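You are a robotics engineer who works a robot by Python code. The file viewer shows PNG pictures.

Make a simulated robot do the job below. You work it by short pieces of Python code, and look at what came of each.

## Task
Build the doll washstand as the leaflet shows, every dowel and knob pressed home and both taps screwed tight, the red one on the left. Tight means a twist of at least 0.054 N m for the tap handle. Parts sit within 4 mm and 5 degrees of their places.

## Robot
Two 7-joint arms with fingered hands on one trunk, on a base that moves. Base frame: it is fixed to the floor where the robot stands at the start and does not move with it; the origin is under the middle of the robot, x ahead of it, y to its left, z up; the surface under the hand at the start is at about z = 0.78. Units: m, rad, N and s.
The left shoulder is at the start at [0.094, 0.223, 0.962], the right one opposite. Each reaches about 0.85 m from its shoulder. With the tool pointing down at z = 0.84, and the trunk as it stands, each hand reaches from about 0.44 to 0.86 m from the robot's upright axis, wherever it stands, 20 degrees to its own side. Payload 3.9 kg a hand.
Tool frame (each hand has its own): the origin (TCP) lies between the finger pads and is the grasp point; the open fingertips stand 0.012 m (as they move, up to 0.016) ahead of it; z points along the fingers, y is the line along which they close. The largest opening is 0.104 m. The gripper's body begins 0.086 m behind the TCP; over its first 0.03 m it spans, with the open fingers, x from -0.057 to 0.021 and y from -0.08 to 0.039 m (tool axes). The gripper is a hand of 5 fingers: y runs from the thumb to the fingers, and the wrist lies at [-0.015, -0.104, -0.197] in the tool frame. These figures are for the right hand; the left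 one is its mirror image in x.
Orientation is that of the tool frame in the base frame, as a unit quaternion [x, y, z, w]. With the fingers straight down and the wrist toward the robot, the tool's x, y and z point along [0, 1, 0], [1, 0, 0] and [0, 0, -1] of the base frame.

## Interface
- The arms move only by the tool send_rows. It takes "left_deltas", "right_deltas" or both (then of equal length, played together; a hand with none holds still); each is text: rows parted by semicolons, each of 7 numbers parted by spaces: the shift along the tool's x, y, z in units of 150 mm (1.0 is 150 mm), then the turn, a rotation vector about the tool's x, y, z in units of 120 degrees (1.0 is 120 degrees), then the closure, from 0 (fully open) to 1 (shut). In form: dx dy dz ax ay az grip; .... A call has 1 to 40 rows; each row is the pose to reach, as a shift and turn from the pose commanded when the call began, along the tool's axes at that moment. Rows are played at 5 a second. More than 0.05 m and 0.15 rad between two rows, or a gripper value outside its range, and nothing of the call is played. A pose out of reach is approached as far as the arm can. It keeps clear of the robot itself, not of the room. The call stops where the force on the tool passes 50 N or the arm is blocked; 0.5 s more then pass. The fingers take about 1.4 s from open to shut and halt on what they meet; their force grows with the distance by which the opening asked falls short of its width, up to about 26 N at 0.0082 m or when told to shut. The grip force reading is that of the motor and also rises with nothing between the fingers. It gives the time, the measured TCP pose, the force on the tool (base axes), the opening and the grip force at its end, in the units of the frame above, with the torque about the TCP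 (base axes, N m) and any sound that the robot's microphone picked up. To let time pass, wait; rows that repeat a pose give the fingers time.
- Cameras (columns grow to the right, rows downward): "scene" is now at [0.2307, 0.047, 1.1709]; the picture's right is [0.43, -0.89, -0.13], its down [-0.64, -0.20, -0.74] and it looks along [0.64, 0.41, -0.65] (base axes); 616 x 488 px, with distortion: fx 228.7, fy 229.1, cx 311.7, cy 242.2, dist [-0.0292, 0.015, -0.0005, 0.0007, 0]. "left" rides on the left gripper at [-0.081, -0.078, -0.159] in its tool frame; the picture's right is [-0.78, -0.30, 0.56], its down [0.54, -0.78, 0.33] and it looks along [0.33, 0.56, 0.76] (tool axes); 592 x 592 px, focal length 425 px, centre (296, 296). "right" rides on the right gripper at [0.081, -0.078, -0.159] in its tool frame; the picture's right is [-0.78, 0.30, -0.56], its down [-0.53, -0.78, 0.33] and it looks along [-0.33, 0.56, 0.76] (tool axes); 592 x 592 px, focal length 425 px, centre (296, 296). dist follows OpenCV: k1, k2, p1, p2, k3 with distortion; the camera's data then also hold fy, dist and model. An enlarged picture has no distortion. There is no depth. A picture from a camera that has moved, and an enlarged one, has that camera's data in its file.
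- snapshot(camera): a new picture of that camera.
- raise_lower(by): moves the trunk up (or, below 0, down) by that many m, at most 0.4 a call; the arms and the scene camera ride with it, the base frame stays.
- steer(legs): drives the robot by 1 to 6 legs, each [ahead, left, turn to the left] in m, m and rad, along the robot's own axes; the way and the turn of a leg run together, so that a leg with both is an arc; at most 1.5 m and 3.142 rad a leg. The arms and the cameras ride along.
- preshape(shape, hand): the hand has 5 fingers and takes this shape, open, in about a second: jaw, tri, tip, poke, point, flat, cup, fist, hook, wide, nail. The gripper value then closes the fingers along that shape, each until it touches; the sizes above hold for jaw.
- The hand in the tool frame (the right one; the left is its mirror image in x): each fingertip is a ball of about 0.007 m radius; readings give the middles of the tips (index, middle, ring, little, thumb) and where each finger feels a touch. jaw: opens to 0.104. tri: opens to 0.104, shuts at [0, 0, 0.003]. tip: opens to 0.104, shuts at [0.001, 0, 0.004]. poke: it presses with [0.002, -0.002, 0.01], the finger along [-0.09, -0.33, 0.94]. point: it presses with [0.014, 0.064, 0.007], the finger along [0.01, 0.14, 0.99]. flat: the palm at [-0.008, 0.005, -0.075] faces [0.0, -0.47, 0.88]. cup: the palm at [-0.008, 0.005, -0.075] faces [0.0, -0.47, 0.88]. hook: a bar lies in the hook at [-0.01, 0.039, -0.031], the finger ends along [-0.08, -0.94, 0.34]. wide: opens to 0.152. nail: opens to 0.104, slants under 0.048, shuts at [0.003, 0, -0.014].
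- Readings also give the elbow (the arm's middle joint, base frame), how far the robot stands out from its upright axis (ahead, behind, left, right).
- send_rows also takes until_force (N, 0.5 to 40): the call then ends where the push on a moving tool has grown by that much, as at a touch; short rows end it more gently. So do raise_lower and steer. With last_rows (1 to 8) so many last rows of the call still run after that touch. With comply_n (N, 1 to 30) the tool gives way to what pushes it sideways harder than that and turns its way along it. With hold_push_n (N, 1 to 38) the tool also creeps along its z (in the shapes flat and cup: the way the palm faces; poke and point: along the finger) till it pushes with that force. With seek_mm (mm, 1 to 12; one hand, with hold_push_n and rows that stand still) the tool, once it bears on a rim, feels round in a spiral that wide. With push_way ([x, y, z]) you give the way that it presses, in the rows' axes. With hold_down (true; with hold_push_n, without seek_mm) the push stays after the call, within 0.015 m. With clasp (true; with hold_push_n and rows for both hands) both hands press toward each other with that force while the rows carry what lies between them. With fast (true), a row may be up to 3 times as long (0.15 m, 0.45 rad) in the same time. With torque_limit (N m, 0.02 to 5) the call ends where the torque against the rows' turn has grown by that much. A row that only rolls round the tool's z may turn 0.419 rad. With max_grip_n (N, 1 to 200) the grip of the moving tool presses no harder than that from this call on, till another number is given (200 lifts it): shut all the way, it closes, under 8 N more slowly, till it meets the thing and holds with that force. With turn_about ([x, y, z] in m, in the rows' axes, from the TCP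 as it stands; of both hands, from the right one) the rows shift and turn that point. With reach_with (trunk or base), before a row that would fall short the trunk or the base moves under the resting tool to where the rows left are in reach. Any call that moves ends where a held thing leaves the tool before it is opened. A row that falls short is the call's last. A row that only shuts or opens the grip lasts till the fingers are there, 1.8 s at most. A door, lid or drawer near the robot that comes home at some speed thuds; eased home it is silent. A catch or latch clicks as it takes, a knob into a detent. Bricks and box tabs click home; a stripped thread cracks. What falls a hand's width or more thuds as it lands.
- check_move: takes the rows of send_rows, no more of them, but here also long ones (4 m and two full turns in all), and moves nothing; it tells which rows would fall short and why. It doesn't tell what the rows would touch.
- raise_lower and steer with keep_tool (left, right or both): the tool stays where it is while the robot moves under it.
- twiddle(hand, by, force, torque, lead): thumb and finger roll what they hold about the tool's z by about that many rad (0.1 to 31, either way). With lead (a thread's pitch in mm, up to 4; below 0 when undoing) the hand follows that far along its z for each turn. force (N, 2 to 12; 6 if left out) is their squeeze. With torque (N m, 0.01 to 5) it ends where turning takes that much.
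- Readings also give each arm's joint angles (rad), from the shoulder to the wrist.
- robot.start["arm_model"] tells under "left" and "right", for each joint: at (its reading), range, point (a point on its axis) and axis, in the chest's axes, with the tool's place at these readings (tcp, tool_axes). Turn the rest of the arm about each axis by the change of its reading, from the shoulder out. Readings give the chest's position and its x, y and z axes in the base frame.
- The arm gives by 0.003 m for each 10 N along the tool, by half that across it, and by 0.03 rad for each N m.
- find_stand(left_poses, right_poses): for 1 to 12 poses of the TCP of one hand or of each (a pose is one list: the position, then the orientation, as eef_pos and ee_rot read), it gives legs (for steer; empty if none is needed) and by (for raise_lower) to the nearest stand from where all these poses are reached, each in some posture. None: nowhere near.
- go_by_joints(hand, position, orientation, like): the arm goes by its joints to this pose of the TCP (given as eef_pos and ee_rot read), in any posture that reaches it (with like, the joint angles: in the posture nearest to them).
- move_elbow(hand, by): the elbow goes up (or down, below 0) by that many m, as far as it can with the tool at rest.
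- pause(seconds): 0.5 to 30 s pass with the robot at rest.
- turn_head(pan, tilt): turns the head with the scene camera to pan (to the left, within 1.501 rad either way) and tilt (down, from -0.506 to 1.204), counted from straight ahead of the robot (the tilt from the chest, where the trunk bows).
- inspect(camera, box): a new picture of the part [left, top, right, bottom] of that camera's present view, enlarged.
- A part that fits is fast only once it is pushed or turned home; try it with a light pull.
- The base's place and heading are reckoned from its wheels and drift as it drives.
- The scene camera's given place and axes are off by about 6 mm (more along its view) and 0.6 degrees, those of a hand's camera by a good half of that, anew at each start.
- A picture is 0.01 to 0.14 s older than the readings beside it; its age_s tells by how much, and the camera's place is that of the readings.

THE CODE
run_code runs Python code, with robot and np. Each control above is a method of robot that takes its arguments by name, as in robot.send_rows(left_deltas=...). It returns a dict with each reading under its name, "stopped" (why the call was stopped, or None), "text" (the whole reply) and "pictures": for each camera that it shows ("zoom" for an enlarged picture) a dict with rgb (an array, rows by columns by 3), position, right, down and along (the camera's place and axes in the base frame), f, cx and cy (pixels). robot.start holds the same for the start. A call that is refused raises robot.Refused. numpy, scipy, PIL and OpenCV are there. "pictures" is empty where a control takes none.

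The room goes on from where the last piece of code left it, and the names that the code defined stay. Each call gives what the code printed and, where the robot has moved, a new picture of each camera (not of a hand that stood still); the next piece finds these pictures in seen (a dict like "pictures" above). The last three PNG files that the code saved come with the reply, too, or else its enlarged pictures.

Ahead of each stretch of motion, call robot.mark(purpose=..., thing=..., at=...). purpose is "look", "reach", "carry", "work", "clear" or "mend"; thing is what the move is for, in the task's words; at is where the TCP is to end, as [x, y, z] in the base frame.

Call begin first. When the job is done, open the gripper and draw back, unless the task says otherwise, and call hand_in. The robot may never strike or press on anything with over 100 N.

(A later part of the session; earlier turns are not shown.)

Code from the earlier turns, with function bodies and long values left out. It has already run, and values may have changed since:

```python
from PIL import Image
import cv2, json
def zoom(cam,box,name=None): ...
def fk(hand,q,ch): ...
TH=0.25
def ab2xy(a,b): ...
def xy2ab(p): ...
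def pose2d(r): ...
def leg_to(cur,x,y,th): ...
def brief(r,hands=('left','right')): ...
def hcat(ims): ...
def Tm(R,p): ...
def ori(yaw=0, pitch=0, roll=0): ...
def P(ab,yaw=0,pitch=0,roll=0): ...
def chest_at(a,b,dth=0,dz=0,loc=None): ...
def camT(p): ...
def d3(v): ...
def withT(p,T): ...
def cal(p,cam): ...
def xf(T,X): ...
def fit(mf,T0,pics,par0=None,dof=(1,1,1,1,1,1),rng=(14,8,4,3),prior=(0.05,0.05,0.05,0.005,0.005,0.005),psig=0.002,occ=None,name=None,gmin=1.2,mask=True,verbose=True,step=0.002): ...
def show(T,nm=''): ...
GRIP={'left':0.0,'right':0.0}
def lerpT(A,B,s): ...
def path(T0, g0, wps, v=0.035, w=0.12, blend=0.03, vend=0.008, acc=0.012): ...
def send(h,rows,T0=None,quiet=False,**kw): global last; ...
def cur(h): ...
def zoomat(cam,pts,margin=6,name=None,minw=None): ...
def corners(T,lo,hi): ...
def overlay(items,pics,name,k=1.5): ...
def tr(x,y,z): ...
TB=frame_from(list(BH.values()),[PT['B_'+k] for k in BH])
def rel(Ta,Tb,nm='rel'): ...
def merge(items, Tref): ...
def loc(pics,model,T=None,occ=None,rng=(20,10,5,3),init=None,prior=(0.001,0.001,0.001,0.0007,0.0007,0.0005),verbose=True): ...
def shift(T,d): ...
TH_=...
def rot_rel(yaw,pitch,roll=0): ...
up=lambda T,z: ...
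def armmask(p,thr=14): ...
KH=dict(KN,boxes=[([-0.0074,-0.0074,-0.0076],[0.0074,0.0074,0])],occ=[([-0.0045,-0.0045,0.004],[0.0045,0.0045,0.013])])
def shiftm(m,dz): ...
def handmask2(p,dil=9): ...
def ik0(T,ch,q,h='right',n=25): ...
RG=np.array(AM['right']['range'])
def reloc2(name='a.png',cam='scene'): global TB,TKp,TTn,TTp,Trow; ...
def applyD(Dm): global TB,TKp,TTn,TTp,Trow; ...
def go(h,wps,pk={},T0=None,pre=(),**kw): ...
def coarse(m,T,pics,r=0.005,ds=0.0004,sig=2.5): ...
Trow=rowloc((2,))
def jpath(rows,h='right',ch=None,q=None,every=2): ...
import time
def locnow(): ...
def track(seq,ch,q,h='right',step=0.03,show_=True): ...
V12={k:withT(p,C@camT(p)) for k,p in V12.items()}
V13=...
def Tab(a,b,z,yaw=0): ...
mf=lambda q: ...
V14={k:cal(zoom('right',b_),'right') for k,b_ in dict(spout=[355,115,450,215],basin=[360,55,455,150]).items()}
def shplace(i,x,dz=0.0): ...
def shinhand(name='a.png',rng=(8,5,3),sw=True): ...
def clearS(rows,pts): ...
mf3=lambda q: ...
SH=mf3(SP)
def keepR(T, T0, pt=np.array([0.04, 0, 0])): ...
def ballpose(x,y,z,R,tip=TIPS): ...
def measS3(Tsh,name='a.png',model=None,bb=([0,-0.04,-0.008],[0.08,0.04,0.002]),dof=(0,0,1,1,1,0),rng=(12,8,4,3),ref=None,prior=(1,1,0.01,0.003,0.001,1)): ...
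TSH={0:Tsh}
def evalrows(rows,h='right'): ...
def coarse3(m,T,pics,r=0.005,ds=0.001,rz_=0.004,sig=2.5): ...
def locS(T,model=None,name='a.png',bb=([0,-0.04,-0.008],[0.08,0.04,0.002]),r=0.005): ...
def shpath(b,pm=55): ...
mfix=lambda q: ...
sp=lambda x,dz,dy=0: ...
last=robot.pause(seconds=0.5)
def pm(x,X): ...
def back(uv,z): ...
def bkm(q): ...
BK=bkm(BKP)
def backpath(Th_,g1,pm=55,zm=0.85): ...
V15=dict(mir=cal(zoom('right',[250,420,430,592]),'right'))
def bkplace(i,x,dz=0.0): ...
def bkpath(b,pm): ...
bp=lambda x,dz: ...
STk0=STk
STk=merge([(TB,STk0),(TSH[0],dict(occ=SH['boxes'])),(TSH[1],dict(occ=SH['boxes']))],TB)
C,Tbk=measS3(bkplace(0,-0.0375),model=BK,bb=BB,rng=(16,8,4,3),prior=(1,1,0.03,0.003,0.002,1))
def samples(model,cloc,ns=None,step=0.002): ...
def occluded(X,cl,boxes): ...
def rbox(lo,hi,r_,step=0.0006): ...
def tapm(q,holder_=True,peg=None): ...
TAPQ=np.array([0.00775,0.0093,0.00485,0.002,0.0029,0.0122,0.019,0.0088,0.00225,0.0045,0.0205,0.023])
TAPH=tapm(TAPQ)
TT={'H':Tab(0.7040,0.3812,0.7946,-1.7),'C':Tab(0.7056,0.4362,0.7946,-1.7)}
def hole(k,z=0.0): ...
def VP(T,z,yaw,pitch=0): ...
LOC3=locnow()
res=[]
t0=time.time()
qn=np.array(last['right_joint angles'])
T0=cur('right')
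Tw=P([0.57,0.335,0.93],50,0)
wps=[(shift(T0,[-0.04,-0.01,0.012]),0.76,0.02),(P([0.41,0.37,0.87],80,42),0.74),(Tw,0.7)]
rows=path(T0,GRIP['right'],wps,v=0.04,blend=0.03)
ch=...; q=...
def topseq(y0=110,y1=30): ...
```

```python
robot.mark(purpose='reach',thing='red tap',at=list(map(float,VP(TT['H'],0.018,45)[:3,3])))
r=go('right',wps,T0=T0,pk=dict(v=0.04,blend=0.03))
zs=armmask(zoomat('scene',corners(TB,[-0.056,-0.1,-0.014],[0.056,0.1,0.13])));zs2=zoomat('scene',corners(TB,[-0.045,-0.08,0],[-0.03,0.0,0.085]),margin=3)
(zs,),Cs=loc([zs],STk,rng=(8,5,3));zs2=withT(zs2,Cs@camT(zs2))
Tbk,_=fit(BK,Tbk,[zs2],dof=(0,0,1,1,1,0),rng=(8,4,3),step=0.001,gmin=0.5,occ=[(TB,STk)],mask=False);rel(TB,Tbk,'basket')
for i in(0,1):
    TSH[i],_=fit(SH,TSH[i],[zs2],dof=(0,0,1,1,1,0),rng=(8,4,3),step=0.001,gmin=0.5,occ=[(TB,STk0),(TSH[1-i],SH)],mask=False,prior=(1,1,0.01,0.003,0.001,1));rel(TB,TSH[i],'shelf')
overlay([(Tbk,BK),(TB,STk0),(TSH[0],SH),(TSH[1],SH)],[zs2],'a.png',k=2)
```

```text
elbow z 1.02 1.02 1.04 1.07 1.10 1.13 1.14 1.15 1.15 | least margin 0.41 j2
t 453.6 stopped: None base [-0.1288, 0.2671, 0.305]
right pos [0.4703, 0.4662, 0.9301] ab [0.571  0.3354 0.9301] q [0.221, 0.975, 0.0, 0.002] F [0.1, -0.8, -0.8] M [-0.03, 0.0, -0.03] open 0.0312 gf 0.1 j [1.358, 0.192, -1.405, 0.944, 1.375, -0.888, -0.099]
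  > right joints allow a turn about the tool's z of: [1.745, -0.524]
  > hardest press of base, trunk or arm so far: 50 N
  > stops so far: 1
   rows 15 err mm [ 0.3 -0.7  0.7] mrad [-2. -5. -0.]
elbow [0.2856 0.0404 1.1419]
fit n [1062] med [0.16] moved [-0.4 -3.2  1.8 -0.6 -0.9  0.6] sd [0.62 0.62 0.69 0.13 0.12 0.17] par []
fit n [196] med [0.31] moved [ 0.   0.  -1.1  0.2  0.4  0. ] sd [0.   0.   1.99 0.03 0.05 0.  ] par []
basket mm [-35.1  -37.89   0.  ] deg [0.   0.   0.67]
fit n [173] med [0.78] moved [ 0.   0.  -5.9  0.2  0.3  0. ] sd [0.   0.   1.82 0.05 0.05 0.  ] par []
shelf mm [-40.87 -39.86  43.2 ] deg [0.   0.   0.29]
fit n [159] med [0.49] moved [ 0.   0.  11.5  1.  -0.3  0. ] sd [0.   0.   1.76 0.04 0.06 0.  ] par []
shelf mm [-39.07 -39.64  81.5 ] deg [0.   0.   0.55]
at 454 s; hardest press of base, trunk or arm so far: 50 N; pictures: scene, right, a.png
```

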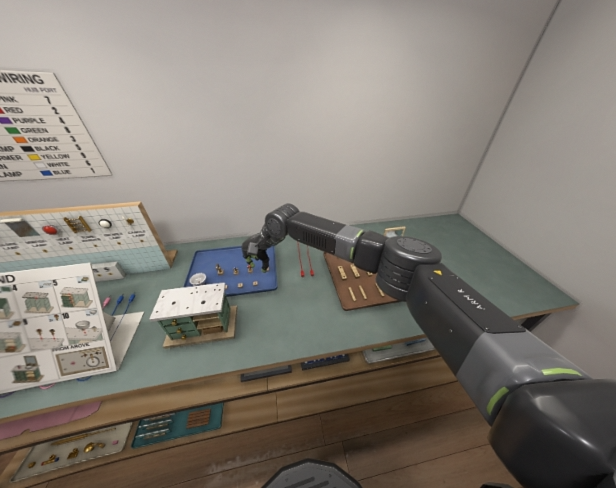

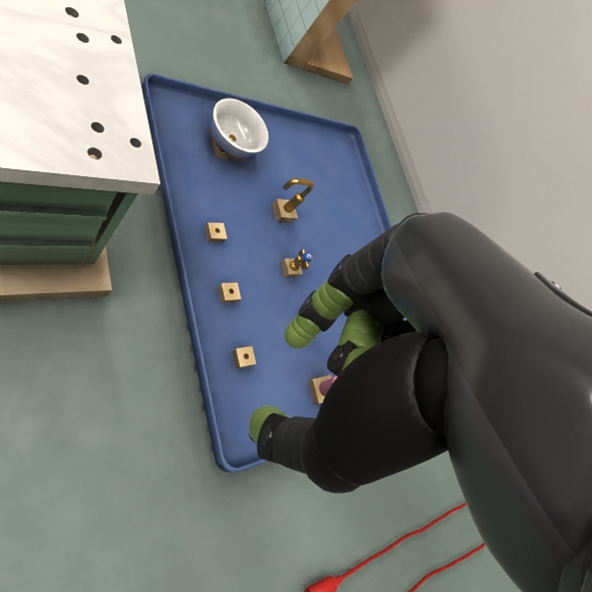

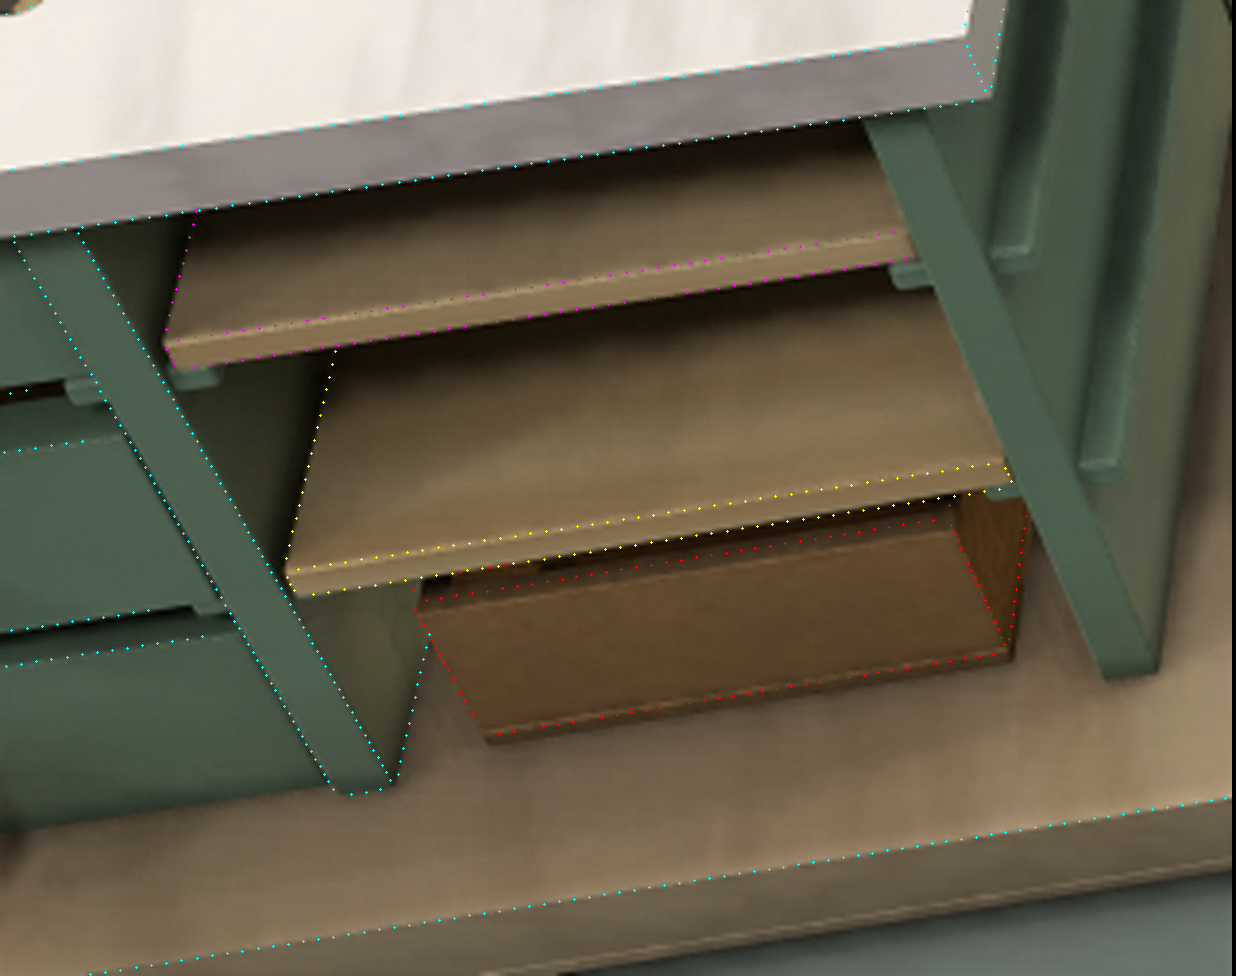

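```python
zw=zoomat('right',corners(TB,[-0.02,-0.1,-0.014],[0.056,0.02,0.12]));(zw,),C=loc([zw],STk,rng=(14,8,4,3))
V16={k:withT(p,C@camT(p)) for k,p in dict(spout=cal(zoom('right',[245,160,343,258]),'right'),basin=cal(zoom('right',[190,80,288,178]),'right'),top=cal(zoom('right',[50,0,170,180]),'right')).items()}
TBold=TB.copy()
tx,ty=ab2xy(-0.045,0.44);last=robot.steer(legs=[leg_to(pose2d(last),tx,ty,TH+np.radians(38))],keep_tool='right');brief(last,['right']);print(xy2ab(pose2d(last)[:2]),np.degrees(pose2d(last)[2]-TH),xy2ab(last['right_elbow']))
Dm=reloc2('a.png')
```

```text
fit n [334] med [0.14] moved [-0.5 -1.5  2.  -1.2 -0.8  1.2] sd [0.51 0.75 0.78 0.1  0.09 0.12] par []
t 458.9 stopped: None base [-0.1535, 0.412, 0.927]
right pos [0.4655, 0.4717, 0.931] ab [0.5677 0.3419 0.931 ] q [0.215, 0.977, -0.001, 0.004] F [0.4, 0.0, -0.9] M [0.02, 0.04, 0.0] open 0.0312 gf 0.0 j [1.117, 1.571, -1.379, 1.819, 1.445, -0.66, 0.08]
  > hardest press of base, trunk or arm so far: 50 N
  > stops so far: 1
[-0.0468  0.4372] 38.78924273035673 [0.3244 0.0279 1.2095]
fit n [1531] med [0.26] moved [ 0.   0.  14.3 -3.4  6.7  0. ] sd [0.   0.   0.54 0.03 0.03 0.  ] par []
drift mm [-3.35  6.68  0.  ] deg [0.   0.   0.82]
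at 459 s; hardest press of base, trunk or arm so far: 50 N; pictures: scene, right, left, a.png
```

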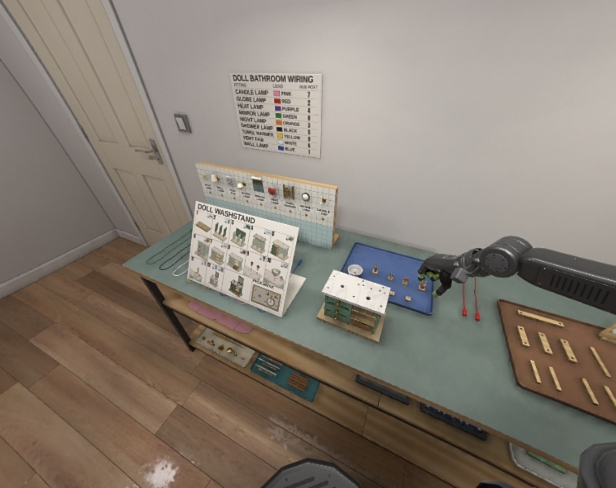

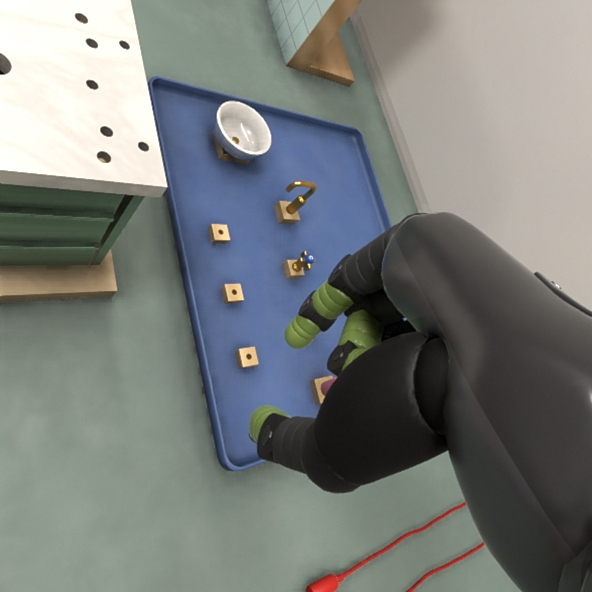

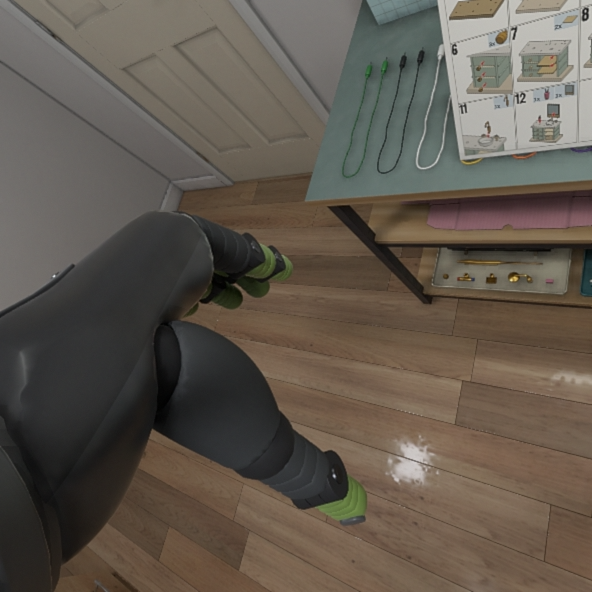

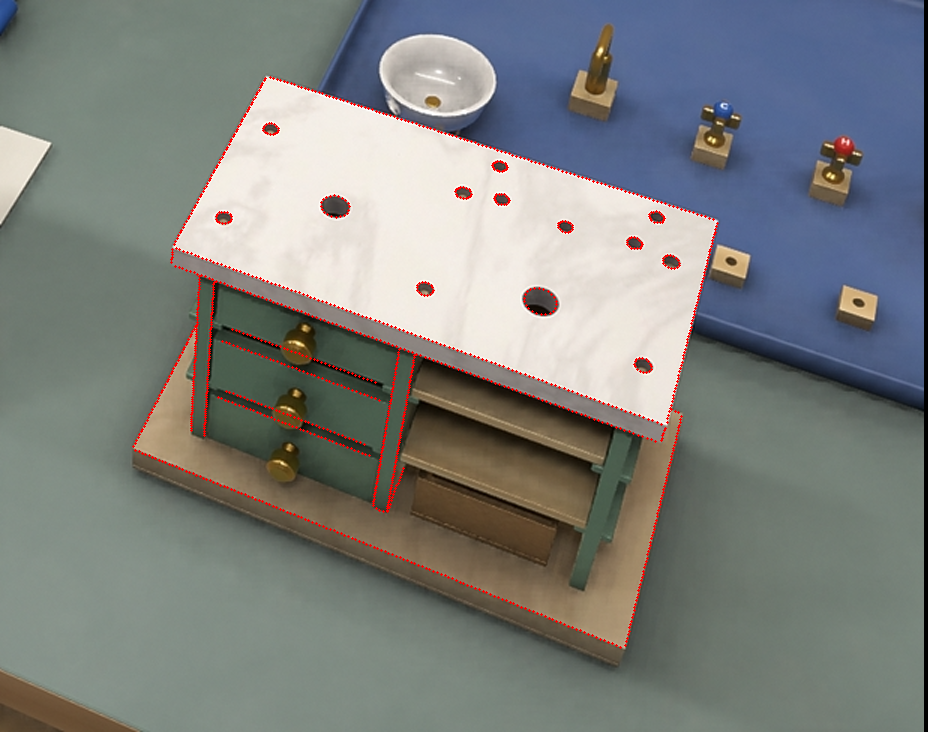

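```python
applyD(Dm)
zw=zoomat('right',corners(TB,[-0.02,-0.1,-0.014],[0.056,0.02,0.12]));Tn,_=fit(STk,TB,[zw],dof=(0,0,1,1,1,0),rng=(14,8,4,3),prior=(1,1,0.003,0.01,0.01,1),step=0.001);rel(TB,Tn,'hand vs scene')
applyD(lerpT(TB,Tn,0.5)@np.linalg.inv(TB));show(TB,'TB')
DD=TB@np.linalg.inv(TBold)
def mv(V,D): return {k:withT(p,D@camT(p)) for k,p in V.items()}
V12=mv(V12,DD);V13=mv(V13,DD);V14=mv(V14,DD);V15=mv(V15,DD);V16=mv(V16,DD)
for d_ in(TT,TSH):
    for k in d_: d_[k]=DD@d_[k]
Tbk=DD@Tbk
TBOX=([-0.011,-0.011,-0.01],[0.011,0.011,0.025])
for k in TT:
    z=zoomat('scene',corners(TT[k],*TBOX),minw=40);T=coarse(TAPH,TT[k],[z],r=0.005)
    T,_=fit(TAPH,T,[z],dof=(0,0,1,1,1,0),rng=(5,3),step=0.0005,gmin=0.8,mask=False,prior=(1,1,0.01,0.002,0.002,1));show(TT[k],k+' was');show(T,k);TT[k]=T
z=zoomat('scene',np.vstack([corners(TT[k],*TBOX) for k in TT]),minw=40);overlay([(TT[k],TAPH) for k in TT],[z],'a.png',k=2)
```

```text
fit n [468] med [0.2] moved [ 0.   0.  -0.3  0.2 -1.7  0. ] sd [0.   0.   0.61 0.03 0.02 0.  ] par []
hand vs scene mm [ 0.19 -1.68  0.  ] deg [ 0.    0.   -0.02]
TB ab [0.4868 0.5335 0.7961] rpy [ 0.    0.   -0.94]
coarse [0.2 1.4]
fit n [502] med [0.53] moved [  0.    0.  -14.3   0.8  -0.6   0. ] sd [0.   0.   5.81 0.07 0.03 0.  ] par []
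H was ab [0.703  0.3902 0.7946] rpy [ 0.    0.   -0.89]
H ab [0.704  0.3909 0.7946] rpy [ 0.    0.   -1.71]
coarse [0.2 1. ]
fit n [509] med [0.46] moved [ 0.   0.   1.6  0.9 -0.2  0. ] sd [0.   0.   4.78 0.07 0.02 0.  ] par []
C was ab [0.7038 0.4452 0.7946] rpy [ 0.    0.   -0.89]
C ab [0.7049 0.446  0.7946] rpy [ 0.   0.  -0.8]
at 459 s; hardest press of base, trunk or arm so far: 50 N; pictures: a.png
```

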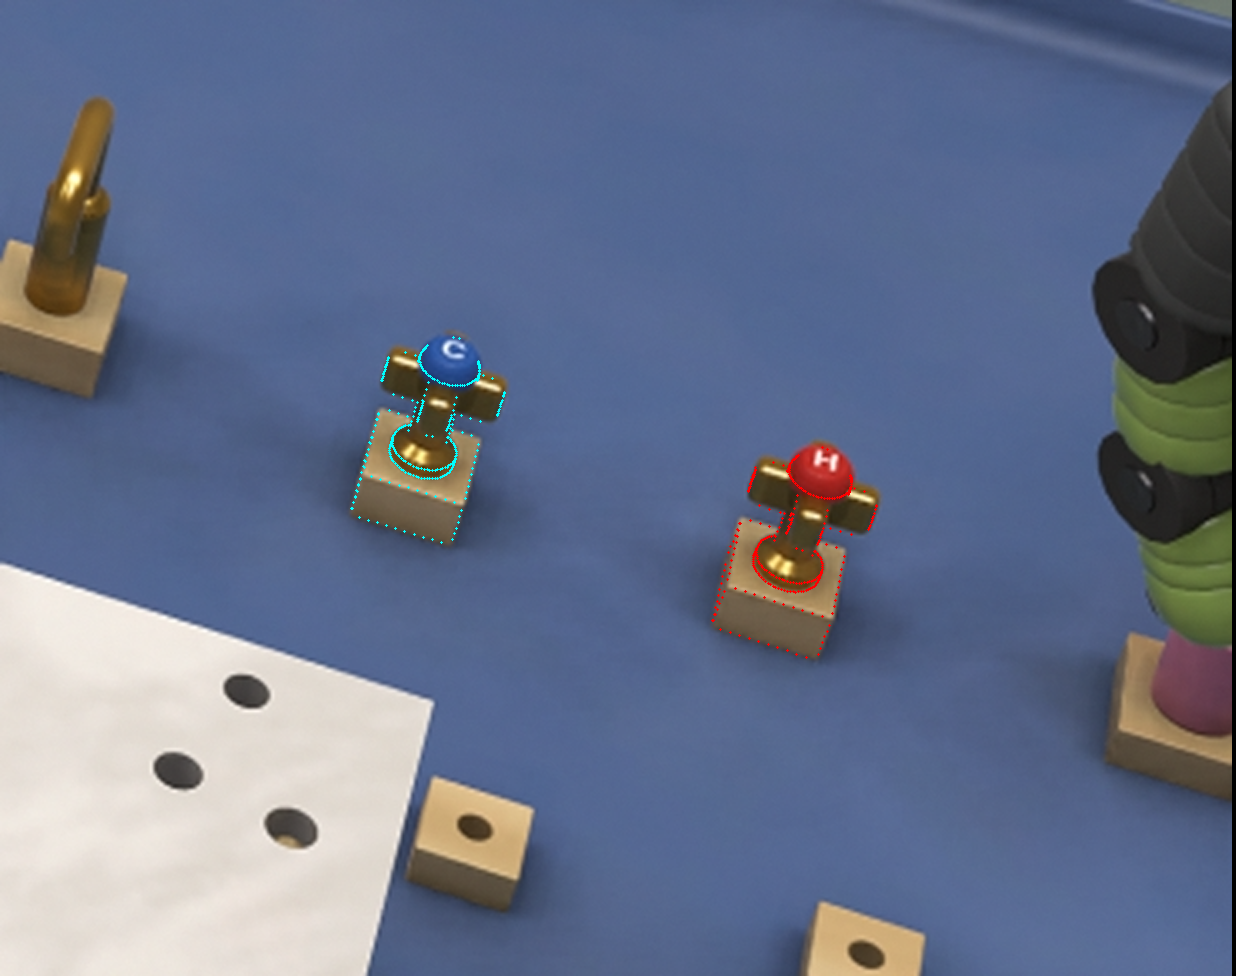

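```python
TIPT=np.array([0.0002,0,0.0037])
def gT(yaw=45,h=0.0156): R=rot_rel(yaw,0);return Tm(R,np.array([0,0,h])-R@TIPT)
TT['H']=Tab(0.704,0.3905,0.7946,-1.0)
Tg=TT['H']@gT();T0=cur('right')
wps=[(shift(Tg,[-0.015,-0.005,0.06]),0.72),(up(Tg,0.016),0.73,0.015)]
r=go('right',wps,T0=T0,pk=dict(v=0.035,blend=0.02))
def locT(T,model=None,name='a.png',r=0.004,bb=TBOX,scene=False,dof=(0,0,1,1,1,1)):
    model=model or TAPH;z1=handmask2(zoomat('right',corners(T,*bb),minw=100),15);T=coarse3(model,T,[z1],r=r,ds=0.0005,rz_=0.0)
    T,_=fit(model,T,[z1],dof=dof,rng=(8,5,3),step=0.0005,gmin=0.8,prior=(1,1,0.01,0.002,0.002,0.0007));show(T,'part');overlay([(T,model)],[z1],name,k=1.4)
    Tc=cur('right');print('pinch point in its frame',(xf(np.linalg.inv(T)@Tc,TIPT[None])*1000).round(2).tolist(),'balls',(xf(np.linalg.inv(T)@Tc,np.array(last['right_fingertips'])[[0,4]])*1000).round(1).tolist());return T
TT['H']=locT(TT['H'])
```

```text
elbow z 1.20 1.18 1.16 1.14 1.13 1.13 | least margin 0.74 j4
t 461.9 stopped: None base [-0.1534, 0.4119, 0.927]
right pos [0.5862, 0.5548, 0.829] ab [0.7052 0.3925 0.829 ] q [0.272, 0.962, 0.0, 0.0] F [0.2, -0.6, -0.7] M [0.0, -0.02, 0.02] open 0.029 gf 0.0 j [1.035, 1.045, -1.304, 1.009, 1.609, -0.609, -0.243]
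  > right joints allow a turn about the tool's z of: [0.0, -0.524]
  > hardest press of base, trunk or arm so far: 50 N
  > stops so far: 1
   rows 9 err mm [ 1.6  0.2 -0.5] mrad [-2.  0.  0.]
elbow [0.3961 0.1587 1.1268]
coarse [ 0.5 -2.  -0. ]
fit n [410] med [0.36] moved [ 0.   0.   1.  -2.3  0.1  4.6] sd [0.   0.   1.68 0.1  0.01 0.19] par []
part ab [0.7021 0.3886 0.7992] rpy [ 0.    0.   -0.94]
pinch point in its frame [[3.46, 2.15, 26.43]] balls [[18.7, 16.0, 26.3], [-11.7, -13.1, 27.4]]
at 462 s; hardest press of base, trunk or arm so far: 50 N; pictures: scene, right, a.png
```

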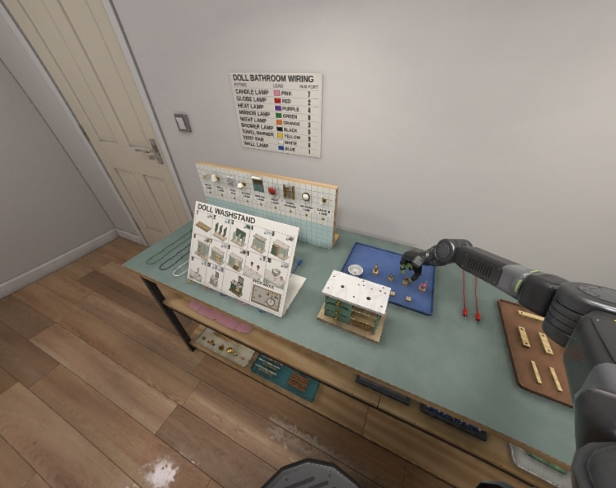

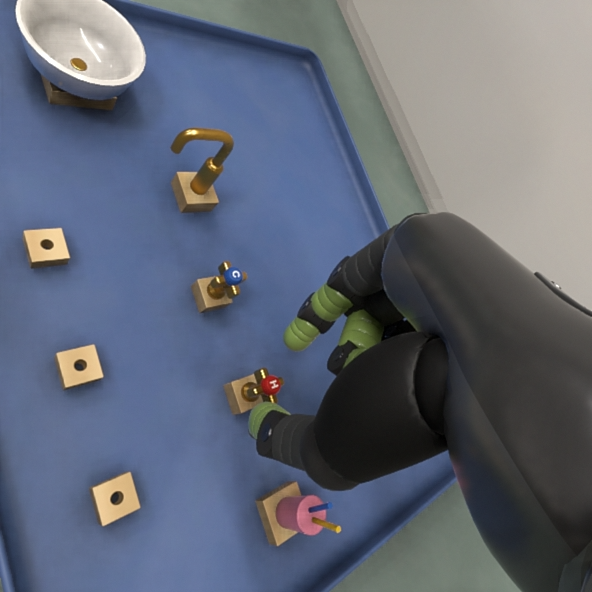

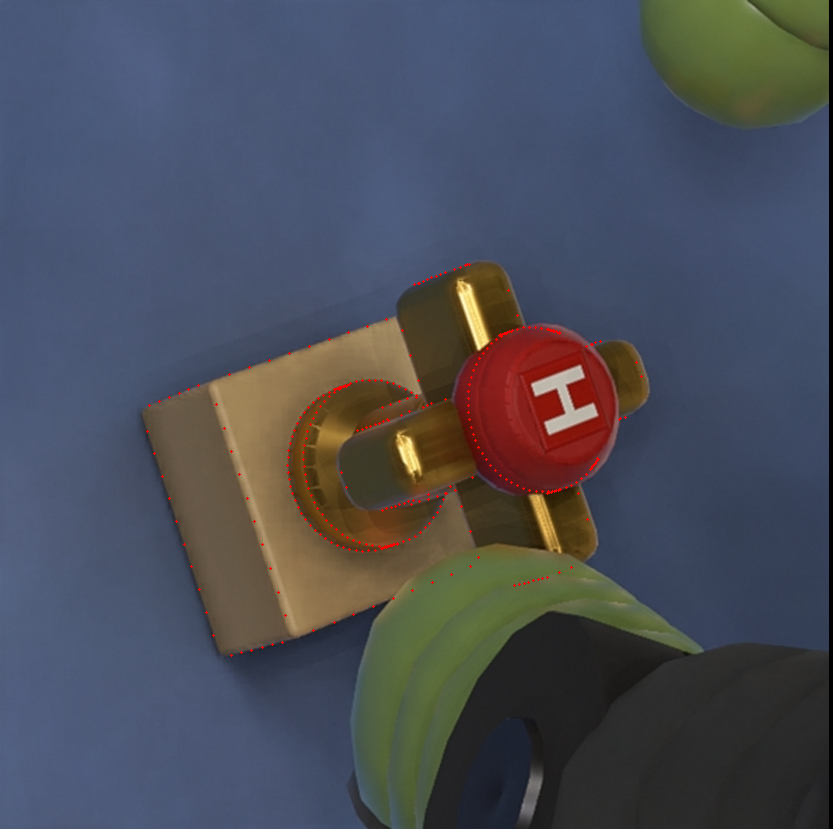

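```python
HB=dict(boxes=KH['boxes'],circles=[((0,0,0),(0,0,1),0.0023)])
def rowpics(idx=(0,1,2)): return [handmask2(zoomat('right',corners(Trow@tr(0,0.055*i,0),[-0.01,-0.01,-0.008],[0.01,0.01,0]),minw=100),15) for i in idx]
zz=rowpics();mrow=merge([(Trow@tr(0,0.055*i,0),HB) for i in range(3)],Trow)
T=coarse3(mrow,Trow,zz,r=0.004,ds=0.0005,rz_=0.0);T,_=fit(mrow,T,zz,dof=(0,0,1,1,1,1),rng=(10,6,3),step=0.0005,gmin=0.8);show(Trow,'row was');show(T,'row');Crow=Trow@np.linalg.inv(T)
zfl=T[2,3]-0.0076;print('floor seen at',zfl)
zt=[handmask2(zoomat('right',corners(TT[k],*TBOX),minw=100),15) for k in('H','C')]
def sc_model(s): 
    m=tapm(TAPQ*s[0]/0.01);return m
out=[]
for k,z in zip(('H','C'),zt):
    T0_=TT[k].copy();
    if k=='H':
        d=T0_[:3,3]-np.array(z['position']);T0_[:3,3]+=d*((zfl+0.0091-T0_[2,3])/d[2])
    else: T0_[2,3]=zfl+0.0091;T0_=coarse3(TAPH,T0_,[z],r=0.004,ds=0.0005,rz_=0)
    Tk_,par=fit(tapm,T0_,[z],par0=TAPQ*0.99,dof=(0,0,1,1,1,0),rng=(8,5,3),step=0.0005,gmin=0.8,prior=(1,1,0.01,0.002,0.002,0.0007),psig=0.0002);show(Tk_,k);out.append((Tk_,par))
    print('pinch point',(xf(np.linalg.inv(Tk_)@cur('right'),TIPT[None])*1000).round(2))
rel(out[0][0],out[1][0],'H->C')
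overlay([(o[0],tapm(o[1])) for o in out]+[(T,mrow)],zt+zz[:2],'a.png',k=1.3)
V17={k:cal(zoom('right',b_),'right') for k,b_ in dict(spout=[155,115,255,220],basin=[5,0,155,130],cup=[245,465,350,560]).items()}
```

```text
coarse [-0.5 -2.5 -0. ]
fit n [212, 223, 227] med [1.32, 0.91, 0.77] moved [ 0.   0.  -0.   0.   0.2  0.2] sd [0.   0.   0.13 0.01 0.01 0.05] par []
row was ab [0.6343 0.3718 0.7933] rpy [ 0.    0.   -0.87]
row ab [0.6338 0.3696 0.7935] rpy [ 0.    0.   -0.87]
floor seen at 0.7859033312252389
fit n [394] med [0.22] moved [ 0.   0.   0.8  0.4 -0.   0. ] sd [0.   0.   1.53 0.02 0.01 0.  ] par [ 7.91 10.37  5.01  1.36  3.03 11.69 18.97  8.98  2.27  4.62 18.97 22.77]
H ab [0.705  0.3884 0.795 ] rpy [ 0.   0.  -0.9]
pinch point [[ 0.61  2.25 30.67]]
coarse [ 0.  -2.5  0. ]
fit n [445] med [0.36] moved [ 0.   0.   0.   0.4  0.2 -0. ] sd [0.   0.   1.76 0.03 0.01 0.  ] par [ 7.85  9.43  4.94  2.23  3.02 12.35 18.34  8.95  2.15  4.6  20.17 22.71]
C ab [0.7053 0.4437 0.795 ] rpy [ 0.   0.  -0.8]
pinch point [[  1.09 -52.96  30.67]]
H->C mm [-0.57 55.22  0.  ] deg [0.  0.  0.1]
at 462 s; hardest press of base, trunk or arm so far: 50 N; pictures: a.png
```

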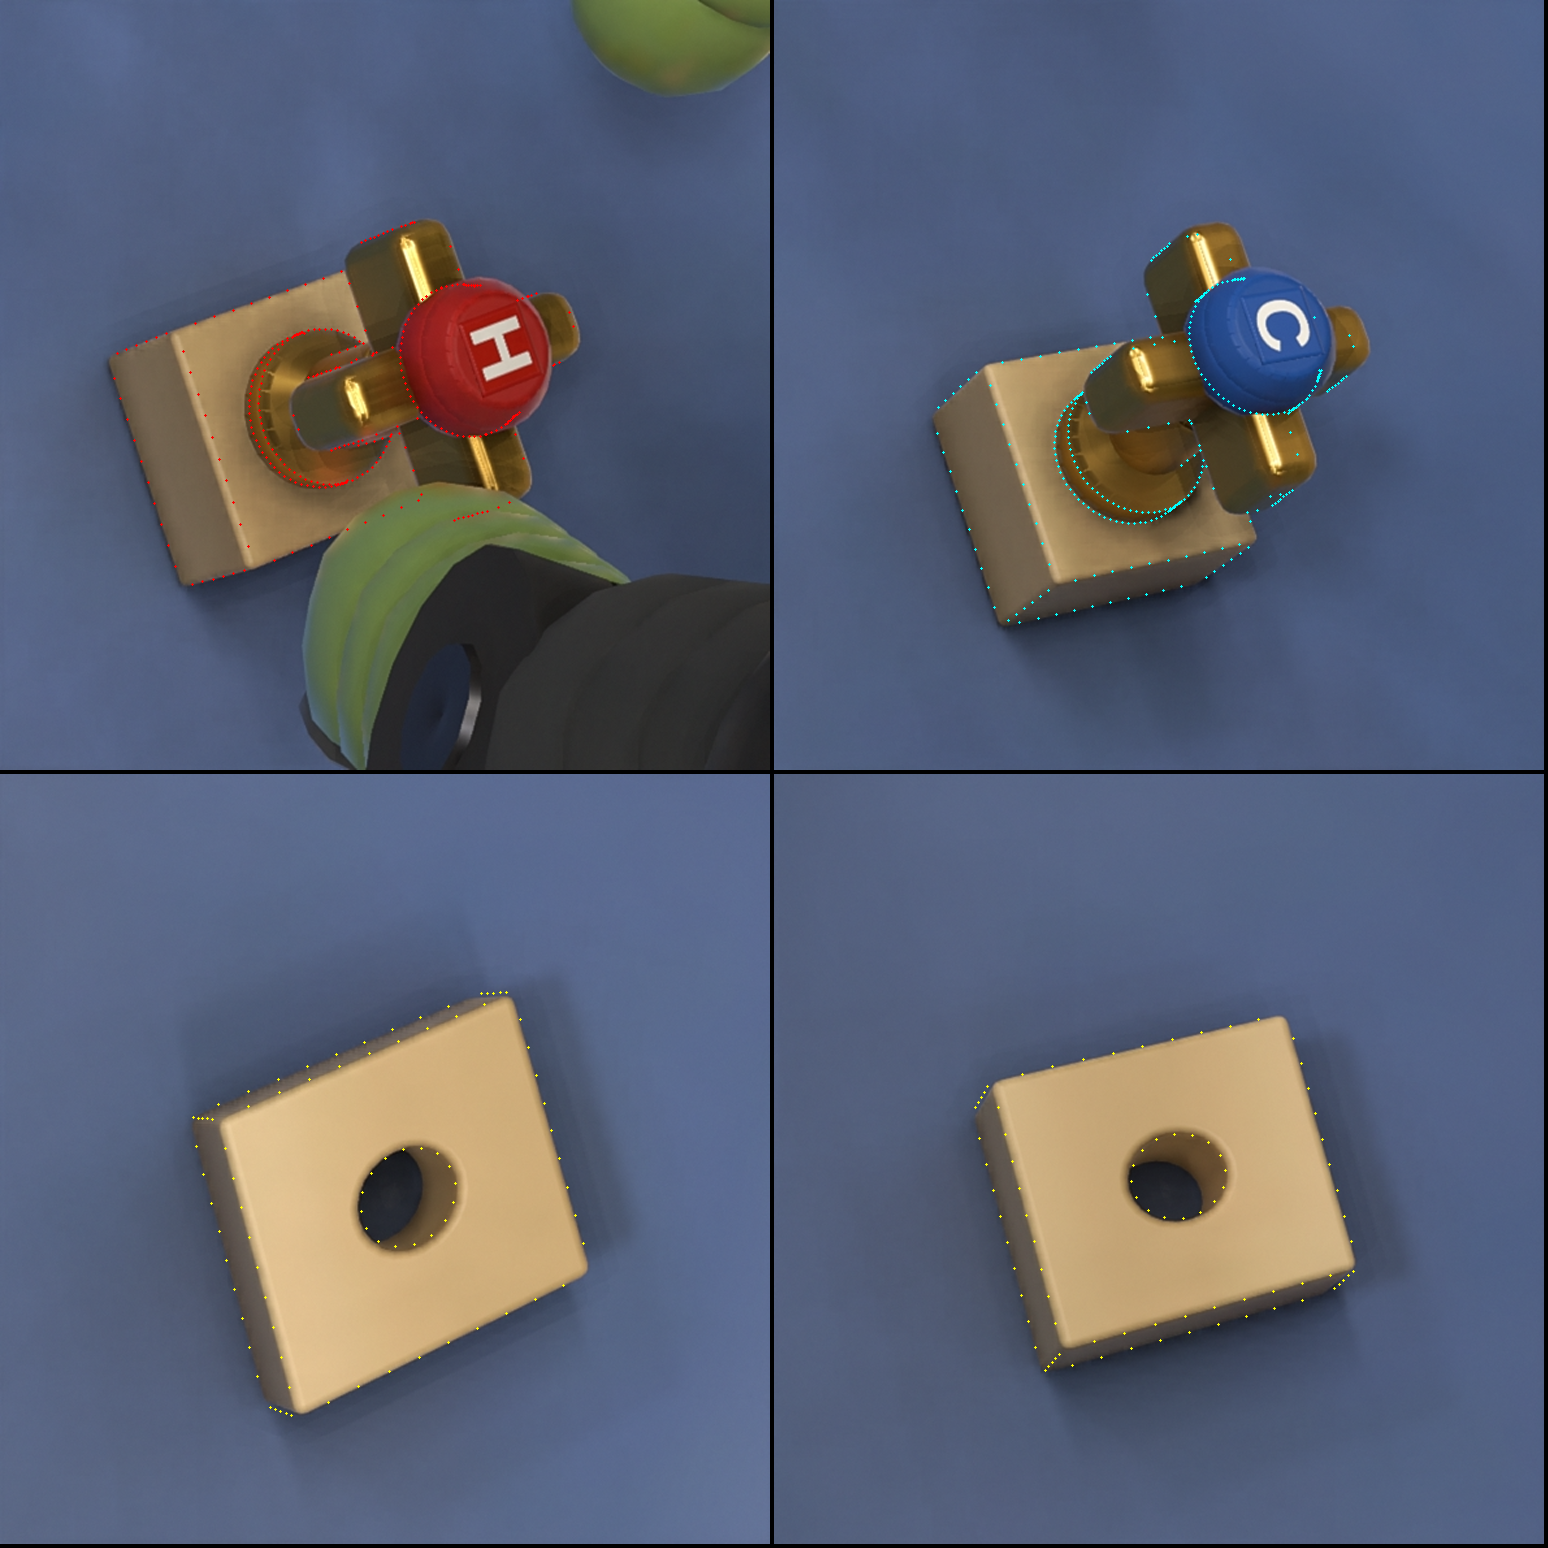

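```python
TAPQ=np.array([7.88,9.8,4.98,1.7,3.0,12,18.8,8.95,2.25,4.6,20,22.8])/1000
TAPH=tapm(TAPQ);TAP=tapm(TAPQ,False)
def locT2(k,name='a.png',r=0.003):
    # both tap holders (and the spout's and cup's later) give the camera's height; here: this tap with the knob-holder row
    zz=rowpics();T=coarse3(mrow,Trow,zz,r=0.004,ds=0.0005,rz_=0.0);T,_=fit(mrow,T,zz,dof=(0,0,1,1,1,1),rng=(10,6,3),step=0.0005,gmin=0.8,verbose=False);Cr=T@np.linalg.inv(Trow)
    T=Cr@TR0[k];z=handmask2(zoomat('right',corners(T,*TBOX),minw=100),15)
    T,_=fit(TAPH,T,[z],dof=(0,0,1,1,1,0),rng=(10,6,3),step=0.0005,gmin=0.8,prior=(1,1,0.005,0.002,0.002,1));show(T,k);overlay([(T,TAPH)],[z],name,k=1.3)
    print('pinch point',(xf(np.linalg.inv(T)@cur('right'),TIPT[None])*1000).round(2));return T
TR0={k:Crow@o[0]@tr(-0.0003,0,0.0004) for k,o in zip(('H','C'),out)}
T=locT2('H');Tg=T@gT();T0=cur('right');Tg=Tm(T0[:3,:3],xf(Tg,TIPT[None])[0]-T0[:3,:3]@TIPT)
r=go('right',[(up(Tg,0.009),0.75,0.005),(Tg,0.78,0.004)],T0=T0,pk=dict(blend=0.003,vend=0.003),until_force=2.5,max_grip_n=8)
T=locT2('H');print(r['right_fingertips'])
```

```text
coarse [-0.5 -2.5 -0. ]
fit n [399] med [0.38] moved [ 0.   0.   0.2 -0.2  0.   0. ] sd [0.   0.   1.62 0.02 0.01 0.  ] par []
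H ab [0.7045 0.3885 0.7954] rpy [ 0.    0.   -0.89]
pinch point [[ 1.11  2.23 30.29]]
elbow z 1.12 1.12 1.12 | least margin 0.95 j4
t 463.3 stopped: None base [-0.1534, 0.4119, 0.927]
right pos [0.5842, 0.5525, 0.8143] ab [0.7027 0.3908 0.8143] q [0.272, 0.962, 0.001, -0.001] F [-0.6, 0.1, 0.0] M [-0.01, 0.02, -0.01] open 0.0247 gf 0.0 j [1.028, 1.03, -1.342, 0.983, 1.651, -0.569, -0.269]
  > right joints allow a turn about the tool's z of: [0.0, -0.524]
  > hardest press of base, trunk or arm so far: 50 N
  > stops so far: 1
   rows 4 err mm [-0.9  2.2  0.6] mrad [ 1. -0. -1.]
elbow [0.3974 0.1597 1.122 ]
coarse [-1.  -1.5 -0. ]
fit n [363] med [0.4] moved [ 0.   0.   0.4 -0.1  0.   0. ] sd [0.   0.   1.66 0.02 0.01 0.  ] par []
H ab [0.7041 0.3894 0.7953] rpy [ 0.    0.   -0.76]
pinch point [[-0.52  1.3  16.35]]
[[0.0013, 0.0187, 0.0042], [-0.0097, -0.0046, -0.0466], [-0.0259, -0.0072, -0.0552], [-0.0361, -0.0087, -0.0627], [0.0002, -0.0195, 0.0034]]
at 463 s; hardest press of base, trunk or arm so far: 50 N; pictures: scene, right, a.png
```

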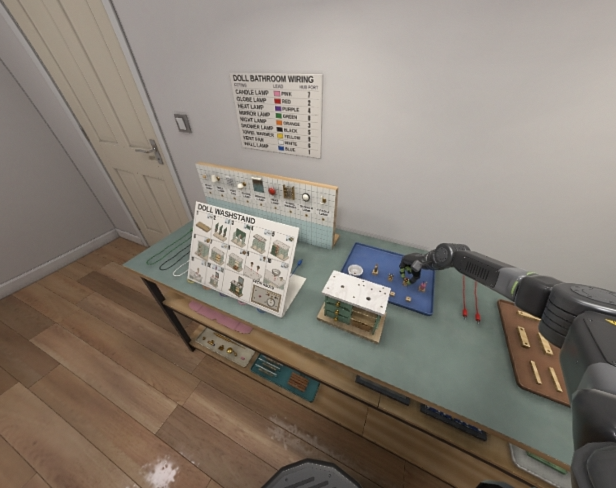

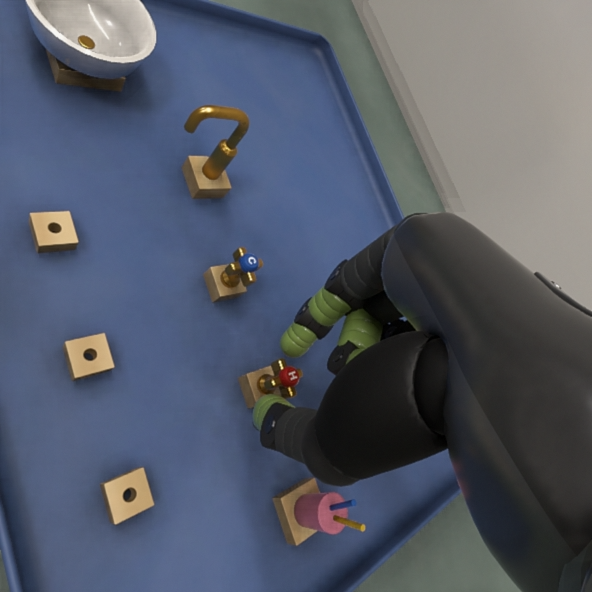

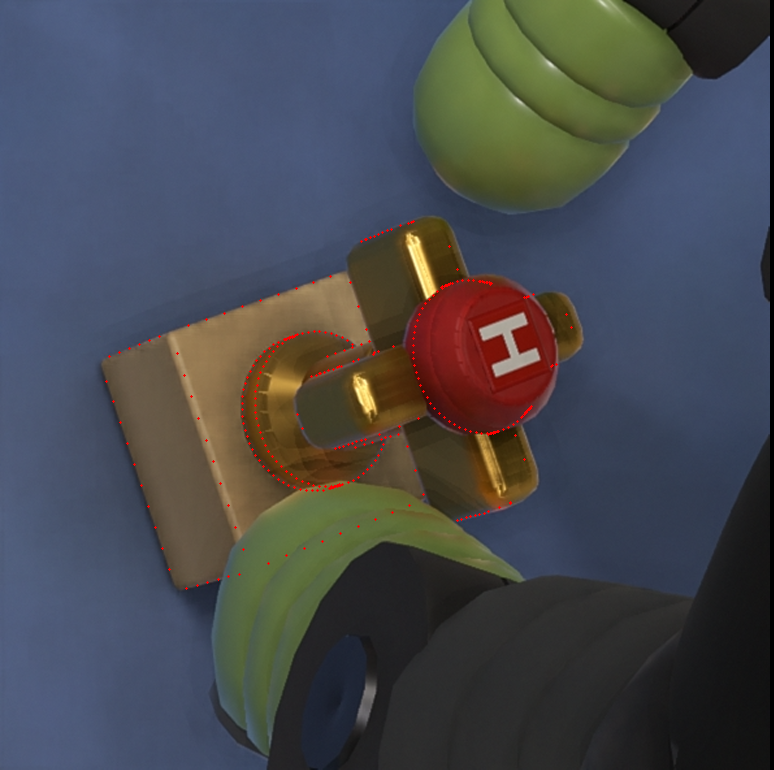

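```python
T0=cur('right');T1=T0.copy();T1[:3,3]+=xf(T,np.array([[0,0,0.0152]]))[0]-xf(T0,TIPT[None])[0]
r=send('right',[(T1,0.82),(T1,1.0),(T1,1.0)],T0,max_grip_n=8);print(r['right_fingertips'])
T=locT2('H');Tc=cur('right');Gp=np.linalg.inv(Tc)@T
z=handmask2(zoomat('right',corners(T,*TBOX),minw=100),15)
T2,_=fit(shiftm(dict(lathes=TAP['lathes'],occ=TAP['occ'][:1]),0)|dict(tubes=TAP['tubes'],occ=TAP['occ']),T,[z],rng=(6,4,3),step=0.0005,gmin=0.8,prior=(0.03,0.03,0.05,0.0003,0.0003,0.0002));rel(T,T2,'tap in holder')
```

```text
t 465.3 stopped: None base [-0.1534, 0.4119, 0.927]
right pos [0.5867, 0.5516, 0.8137] ab [0.7049 0.3893 0.8137] q [0.272, 0.962, 0.001, -0.001] F [0.5, 0.8, -0.2] M [-0.02, -0.01, -0.01] open 0.0087 gf 7.7 j [1.023, 1.028, -1.337, 0.972, 1.66, -0.569, -0.284]
  > left_mean force: [0.02, 0.01, -0.19]
  > right_mean force: [-0.03, 0.08, 0.11]
  > right_touch: [[0.0012, 0.0071, 0.004], -, -, -, [-0.0001, -0.0075, 0.0027]]
  > right joints allow a turn about the tool's z of: [0.0, -0.524]
  > hardest press of base, trunk or arm so far: 50 N
  > stops so far: 1
[[0.0004, 0.0103, 0.0035], [-0.0086, -0.0028, -0.055], [-0.0244, -0.0075, -0.0627], [-0.0363, -0.0068, -0.0694], [0.0005, -0.0124, 0.0027]]
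coarse [ 0.5 -0.5 -0. ]
fit n [299] med [0.71] moved [ 0.   0.  -0.7  0.1  0.   0. ] sd [0.   0.   2.47 0.02 0.02 0.  ] par []
H ab [0.7057 0.3902 0.7957] rpy [ 0.    0.   -0.89]
pinch point [[ 0.18 -0.3  14.59]]
fit n [175] med [0.85] moved [ 1.6 22.3 30.2 -0.3 -0.1  0. ] sd [1.85 3.28 4.   0.13 0.03 0.2 ] par []
tap in holder mm [-0.29 -0.1   0.03] deg [0.11 1.28 1.73]
at 465 s; hardest press of base, trunk or arm so far: 50 N; pictures: scene, right, a.png
```

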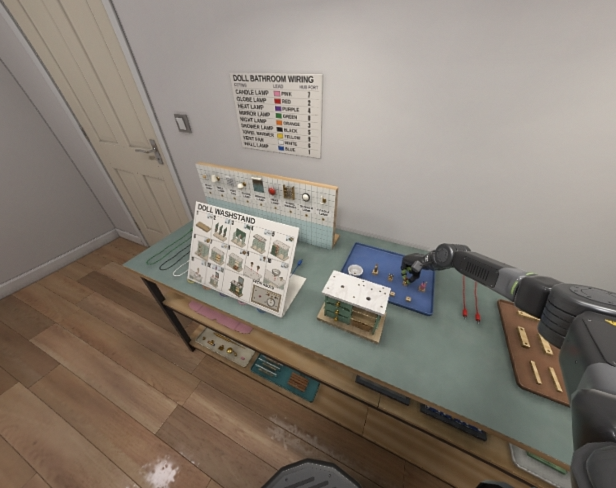

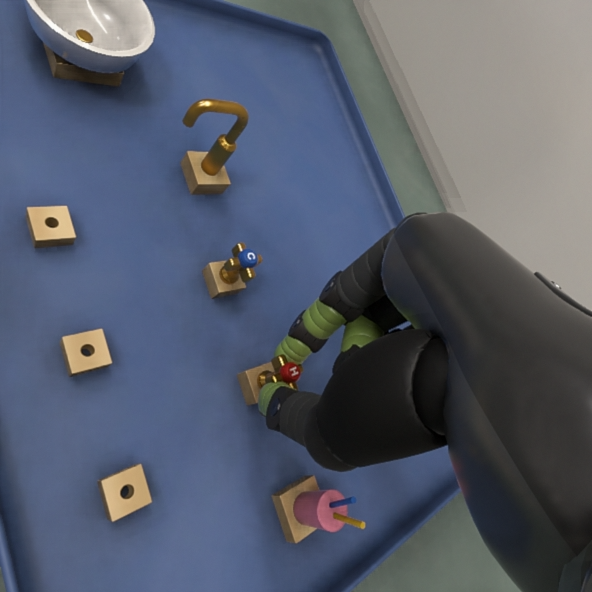

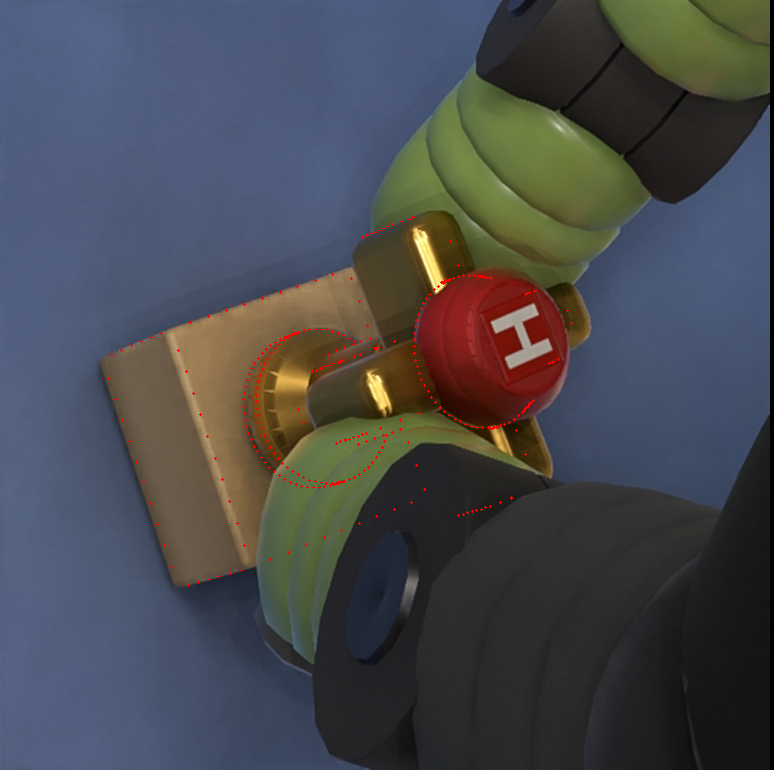

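```python
Gp=np.linalg.inv(Tc)@T2;Gi=np.linalg.inv(Gp)
robot.mark(purpose='carry',thing='red tap',at=list(map(float,hole('tapL',0.025)[:3,3])))
r=go('right',[(up(Tc,0.011),1.0,0.004),(up(Tc,0.05),1.0,0.012)],T0=Tc,pk=dict(vend=0.003,blend=0))
Tc=cur('right');Tp=Tc@Gp;PB_=([-0.011,-0.011,-0.01],[0.011,0.011,0.025])
z1=handmask2(zoomat('right',corners(Tp,*PB_),minw=100),15);z2=zoomat('scene',corners(Tp,*PB_),minw=40)
Image.fromarray(hcat([cv2.resize(z['rgb'],None,fx=1.6,fy=1.6,interpolation=cv2.INTER_CUBIC) for z in(z1,z2)])).save('a.png')
```

```text
elbow z 1.12 1.13 1.14 1.14 1.14 | least margin 0.94 j4
t 467.3 stopped: None base [-0.1534, 0.4119, 0.927]
right pos [0.5871, 0.5501, 0.8619] ab [0.7049 0.3877 0.8619] q [0.273, 0.962, 0.0, 0.0] F [0.0, -0.7, -0.4] M [0.02, -0.02, 0.04] open 0.0079 gf 7.6 j [1.1, 1.1, -1.328, 1.084, 1.588, -0.658, -0.188]
  > right_touch: [[0.001, 0.007, 0.0036], -, -, -, [0.0001, -0.0067, 0.003]]
  > right joints allow a turn about the tool's z of: [2.094, -0.698]
  > hardest press of base, trunk or arm so far: 50 N
  > stops so far: 1
   rows 7 err mm [-1.  -0.6 -1.6] mrad [-0.  1. -0.]
elbow [0.397  0.1437 1.1437]
at 467 s; hardest press of base, trunk or arm so far: 50 N; pictures: scene, right, a.png
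```

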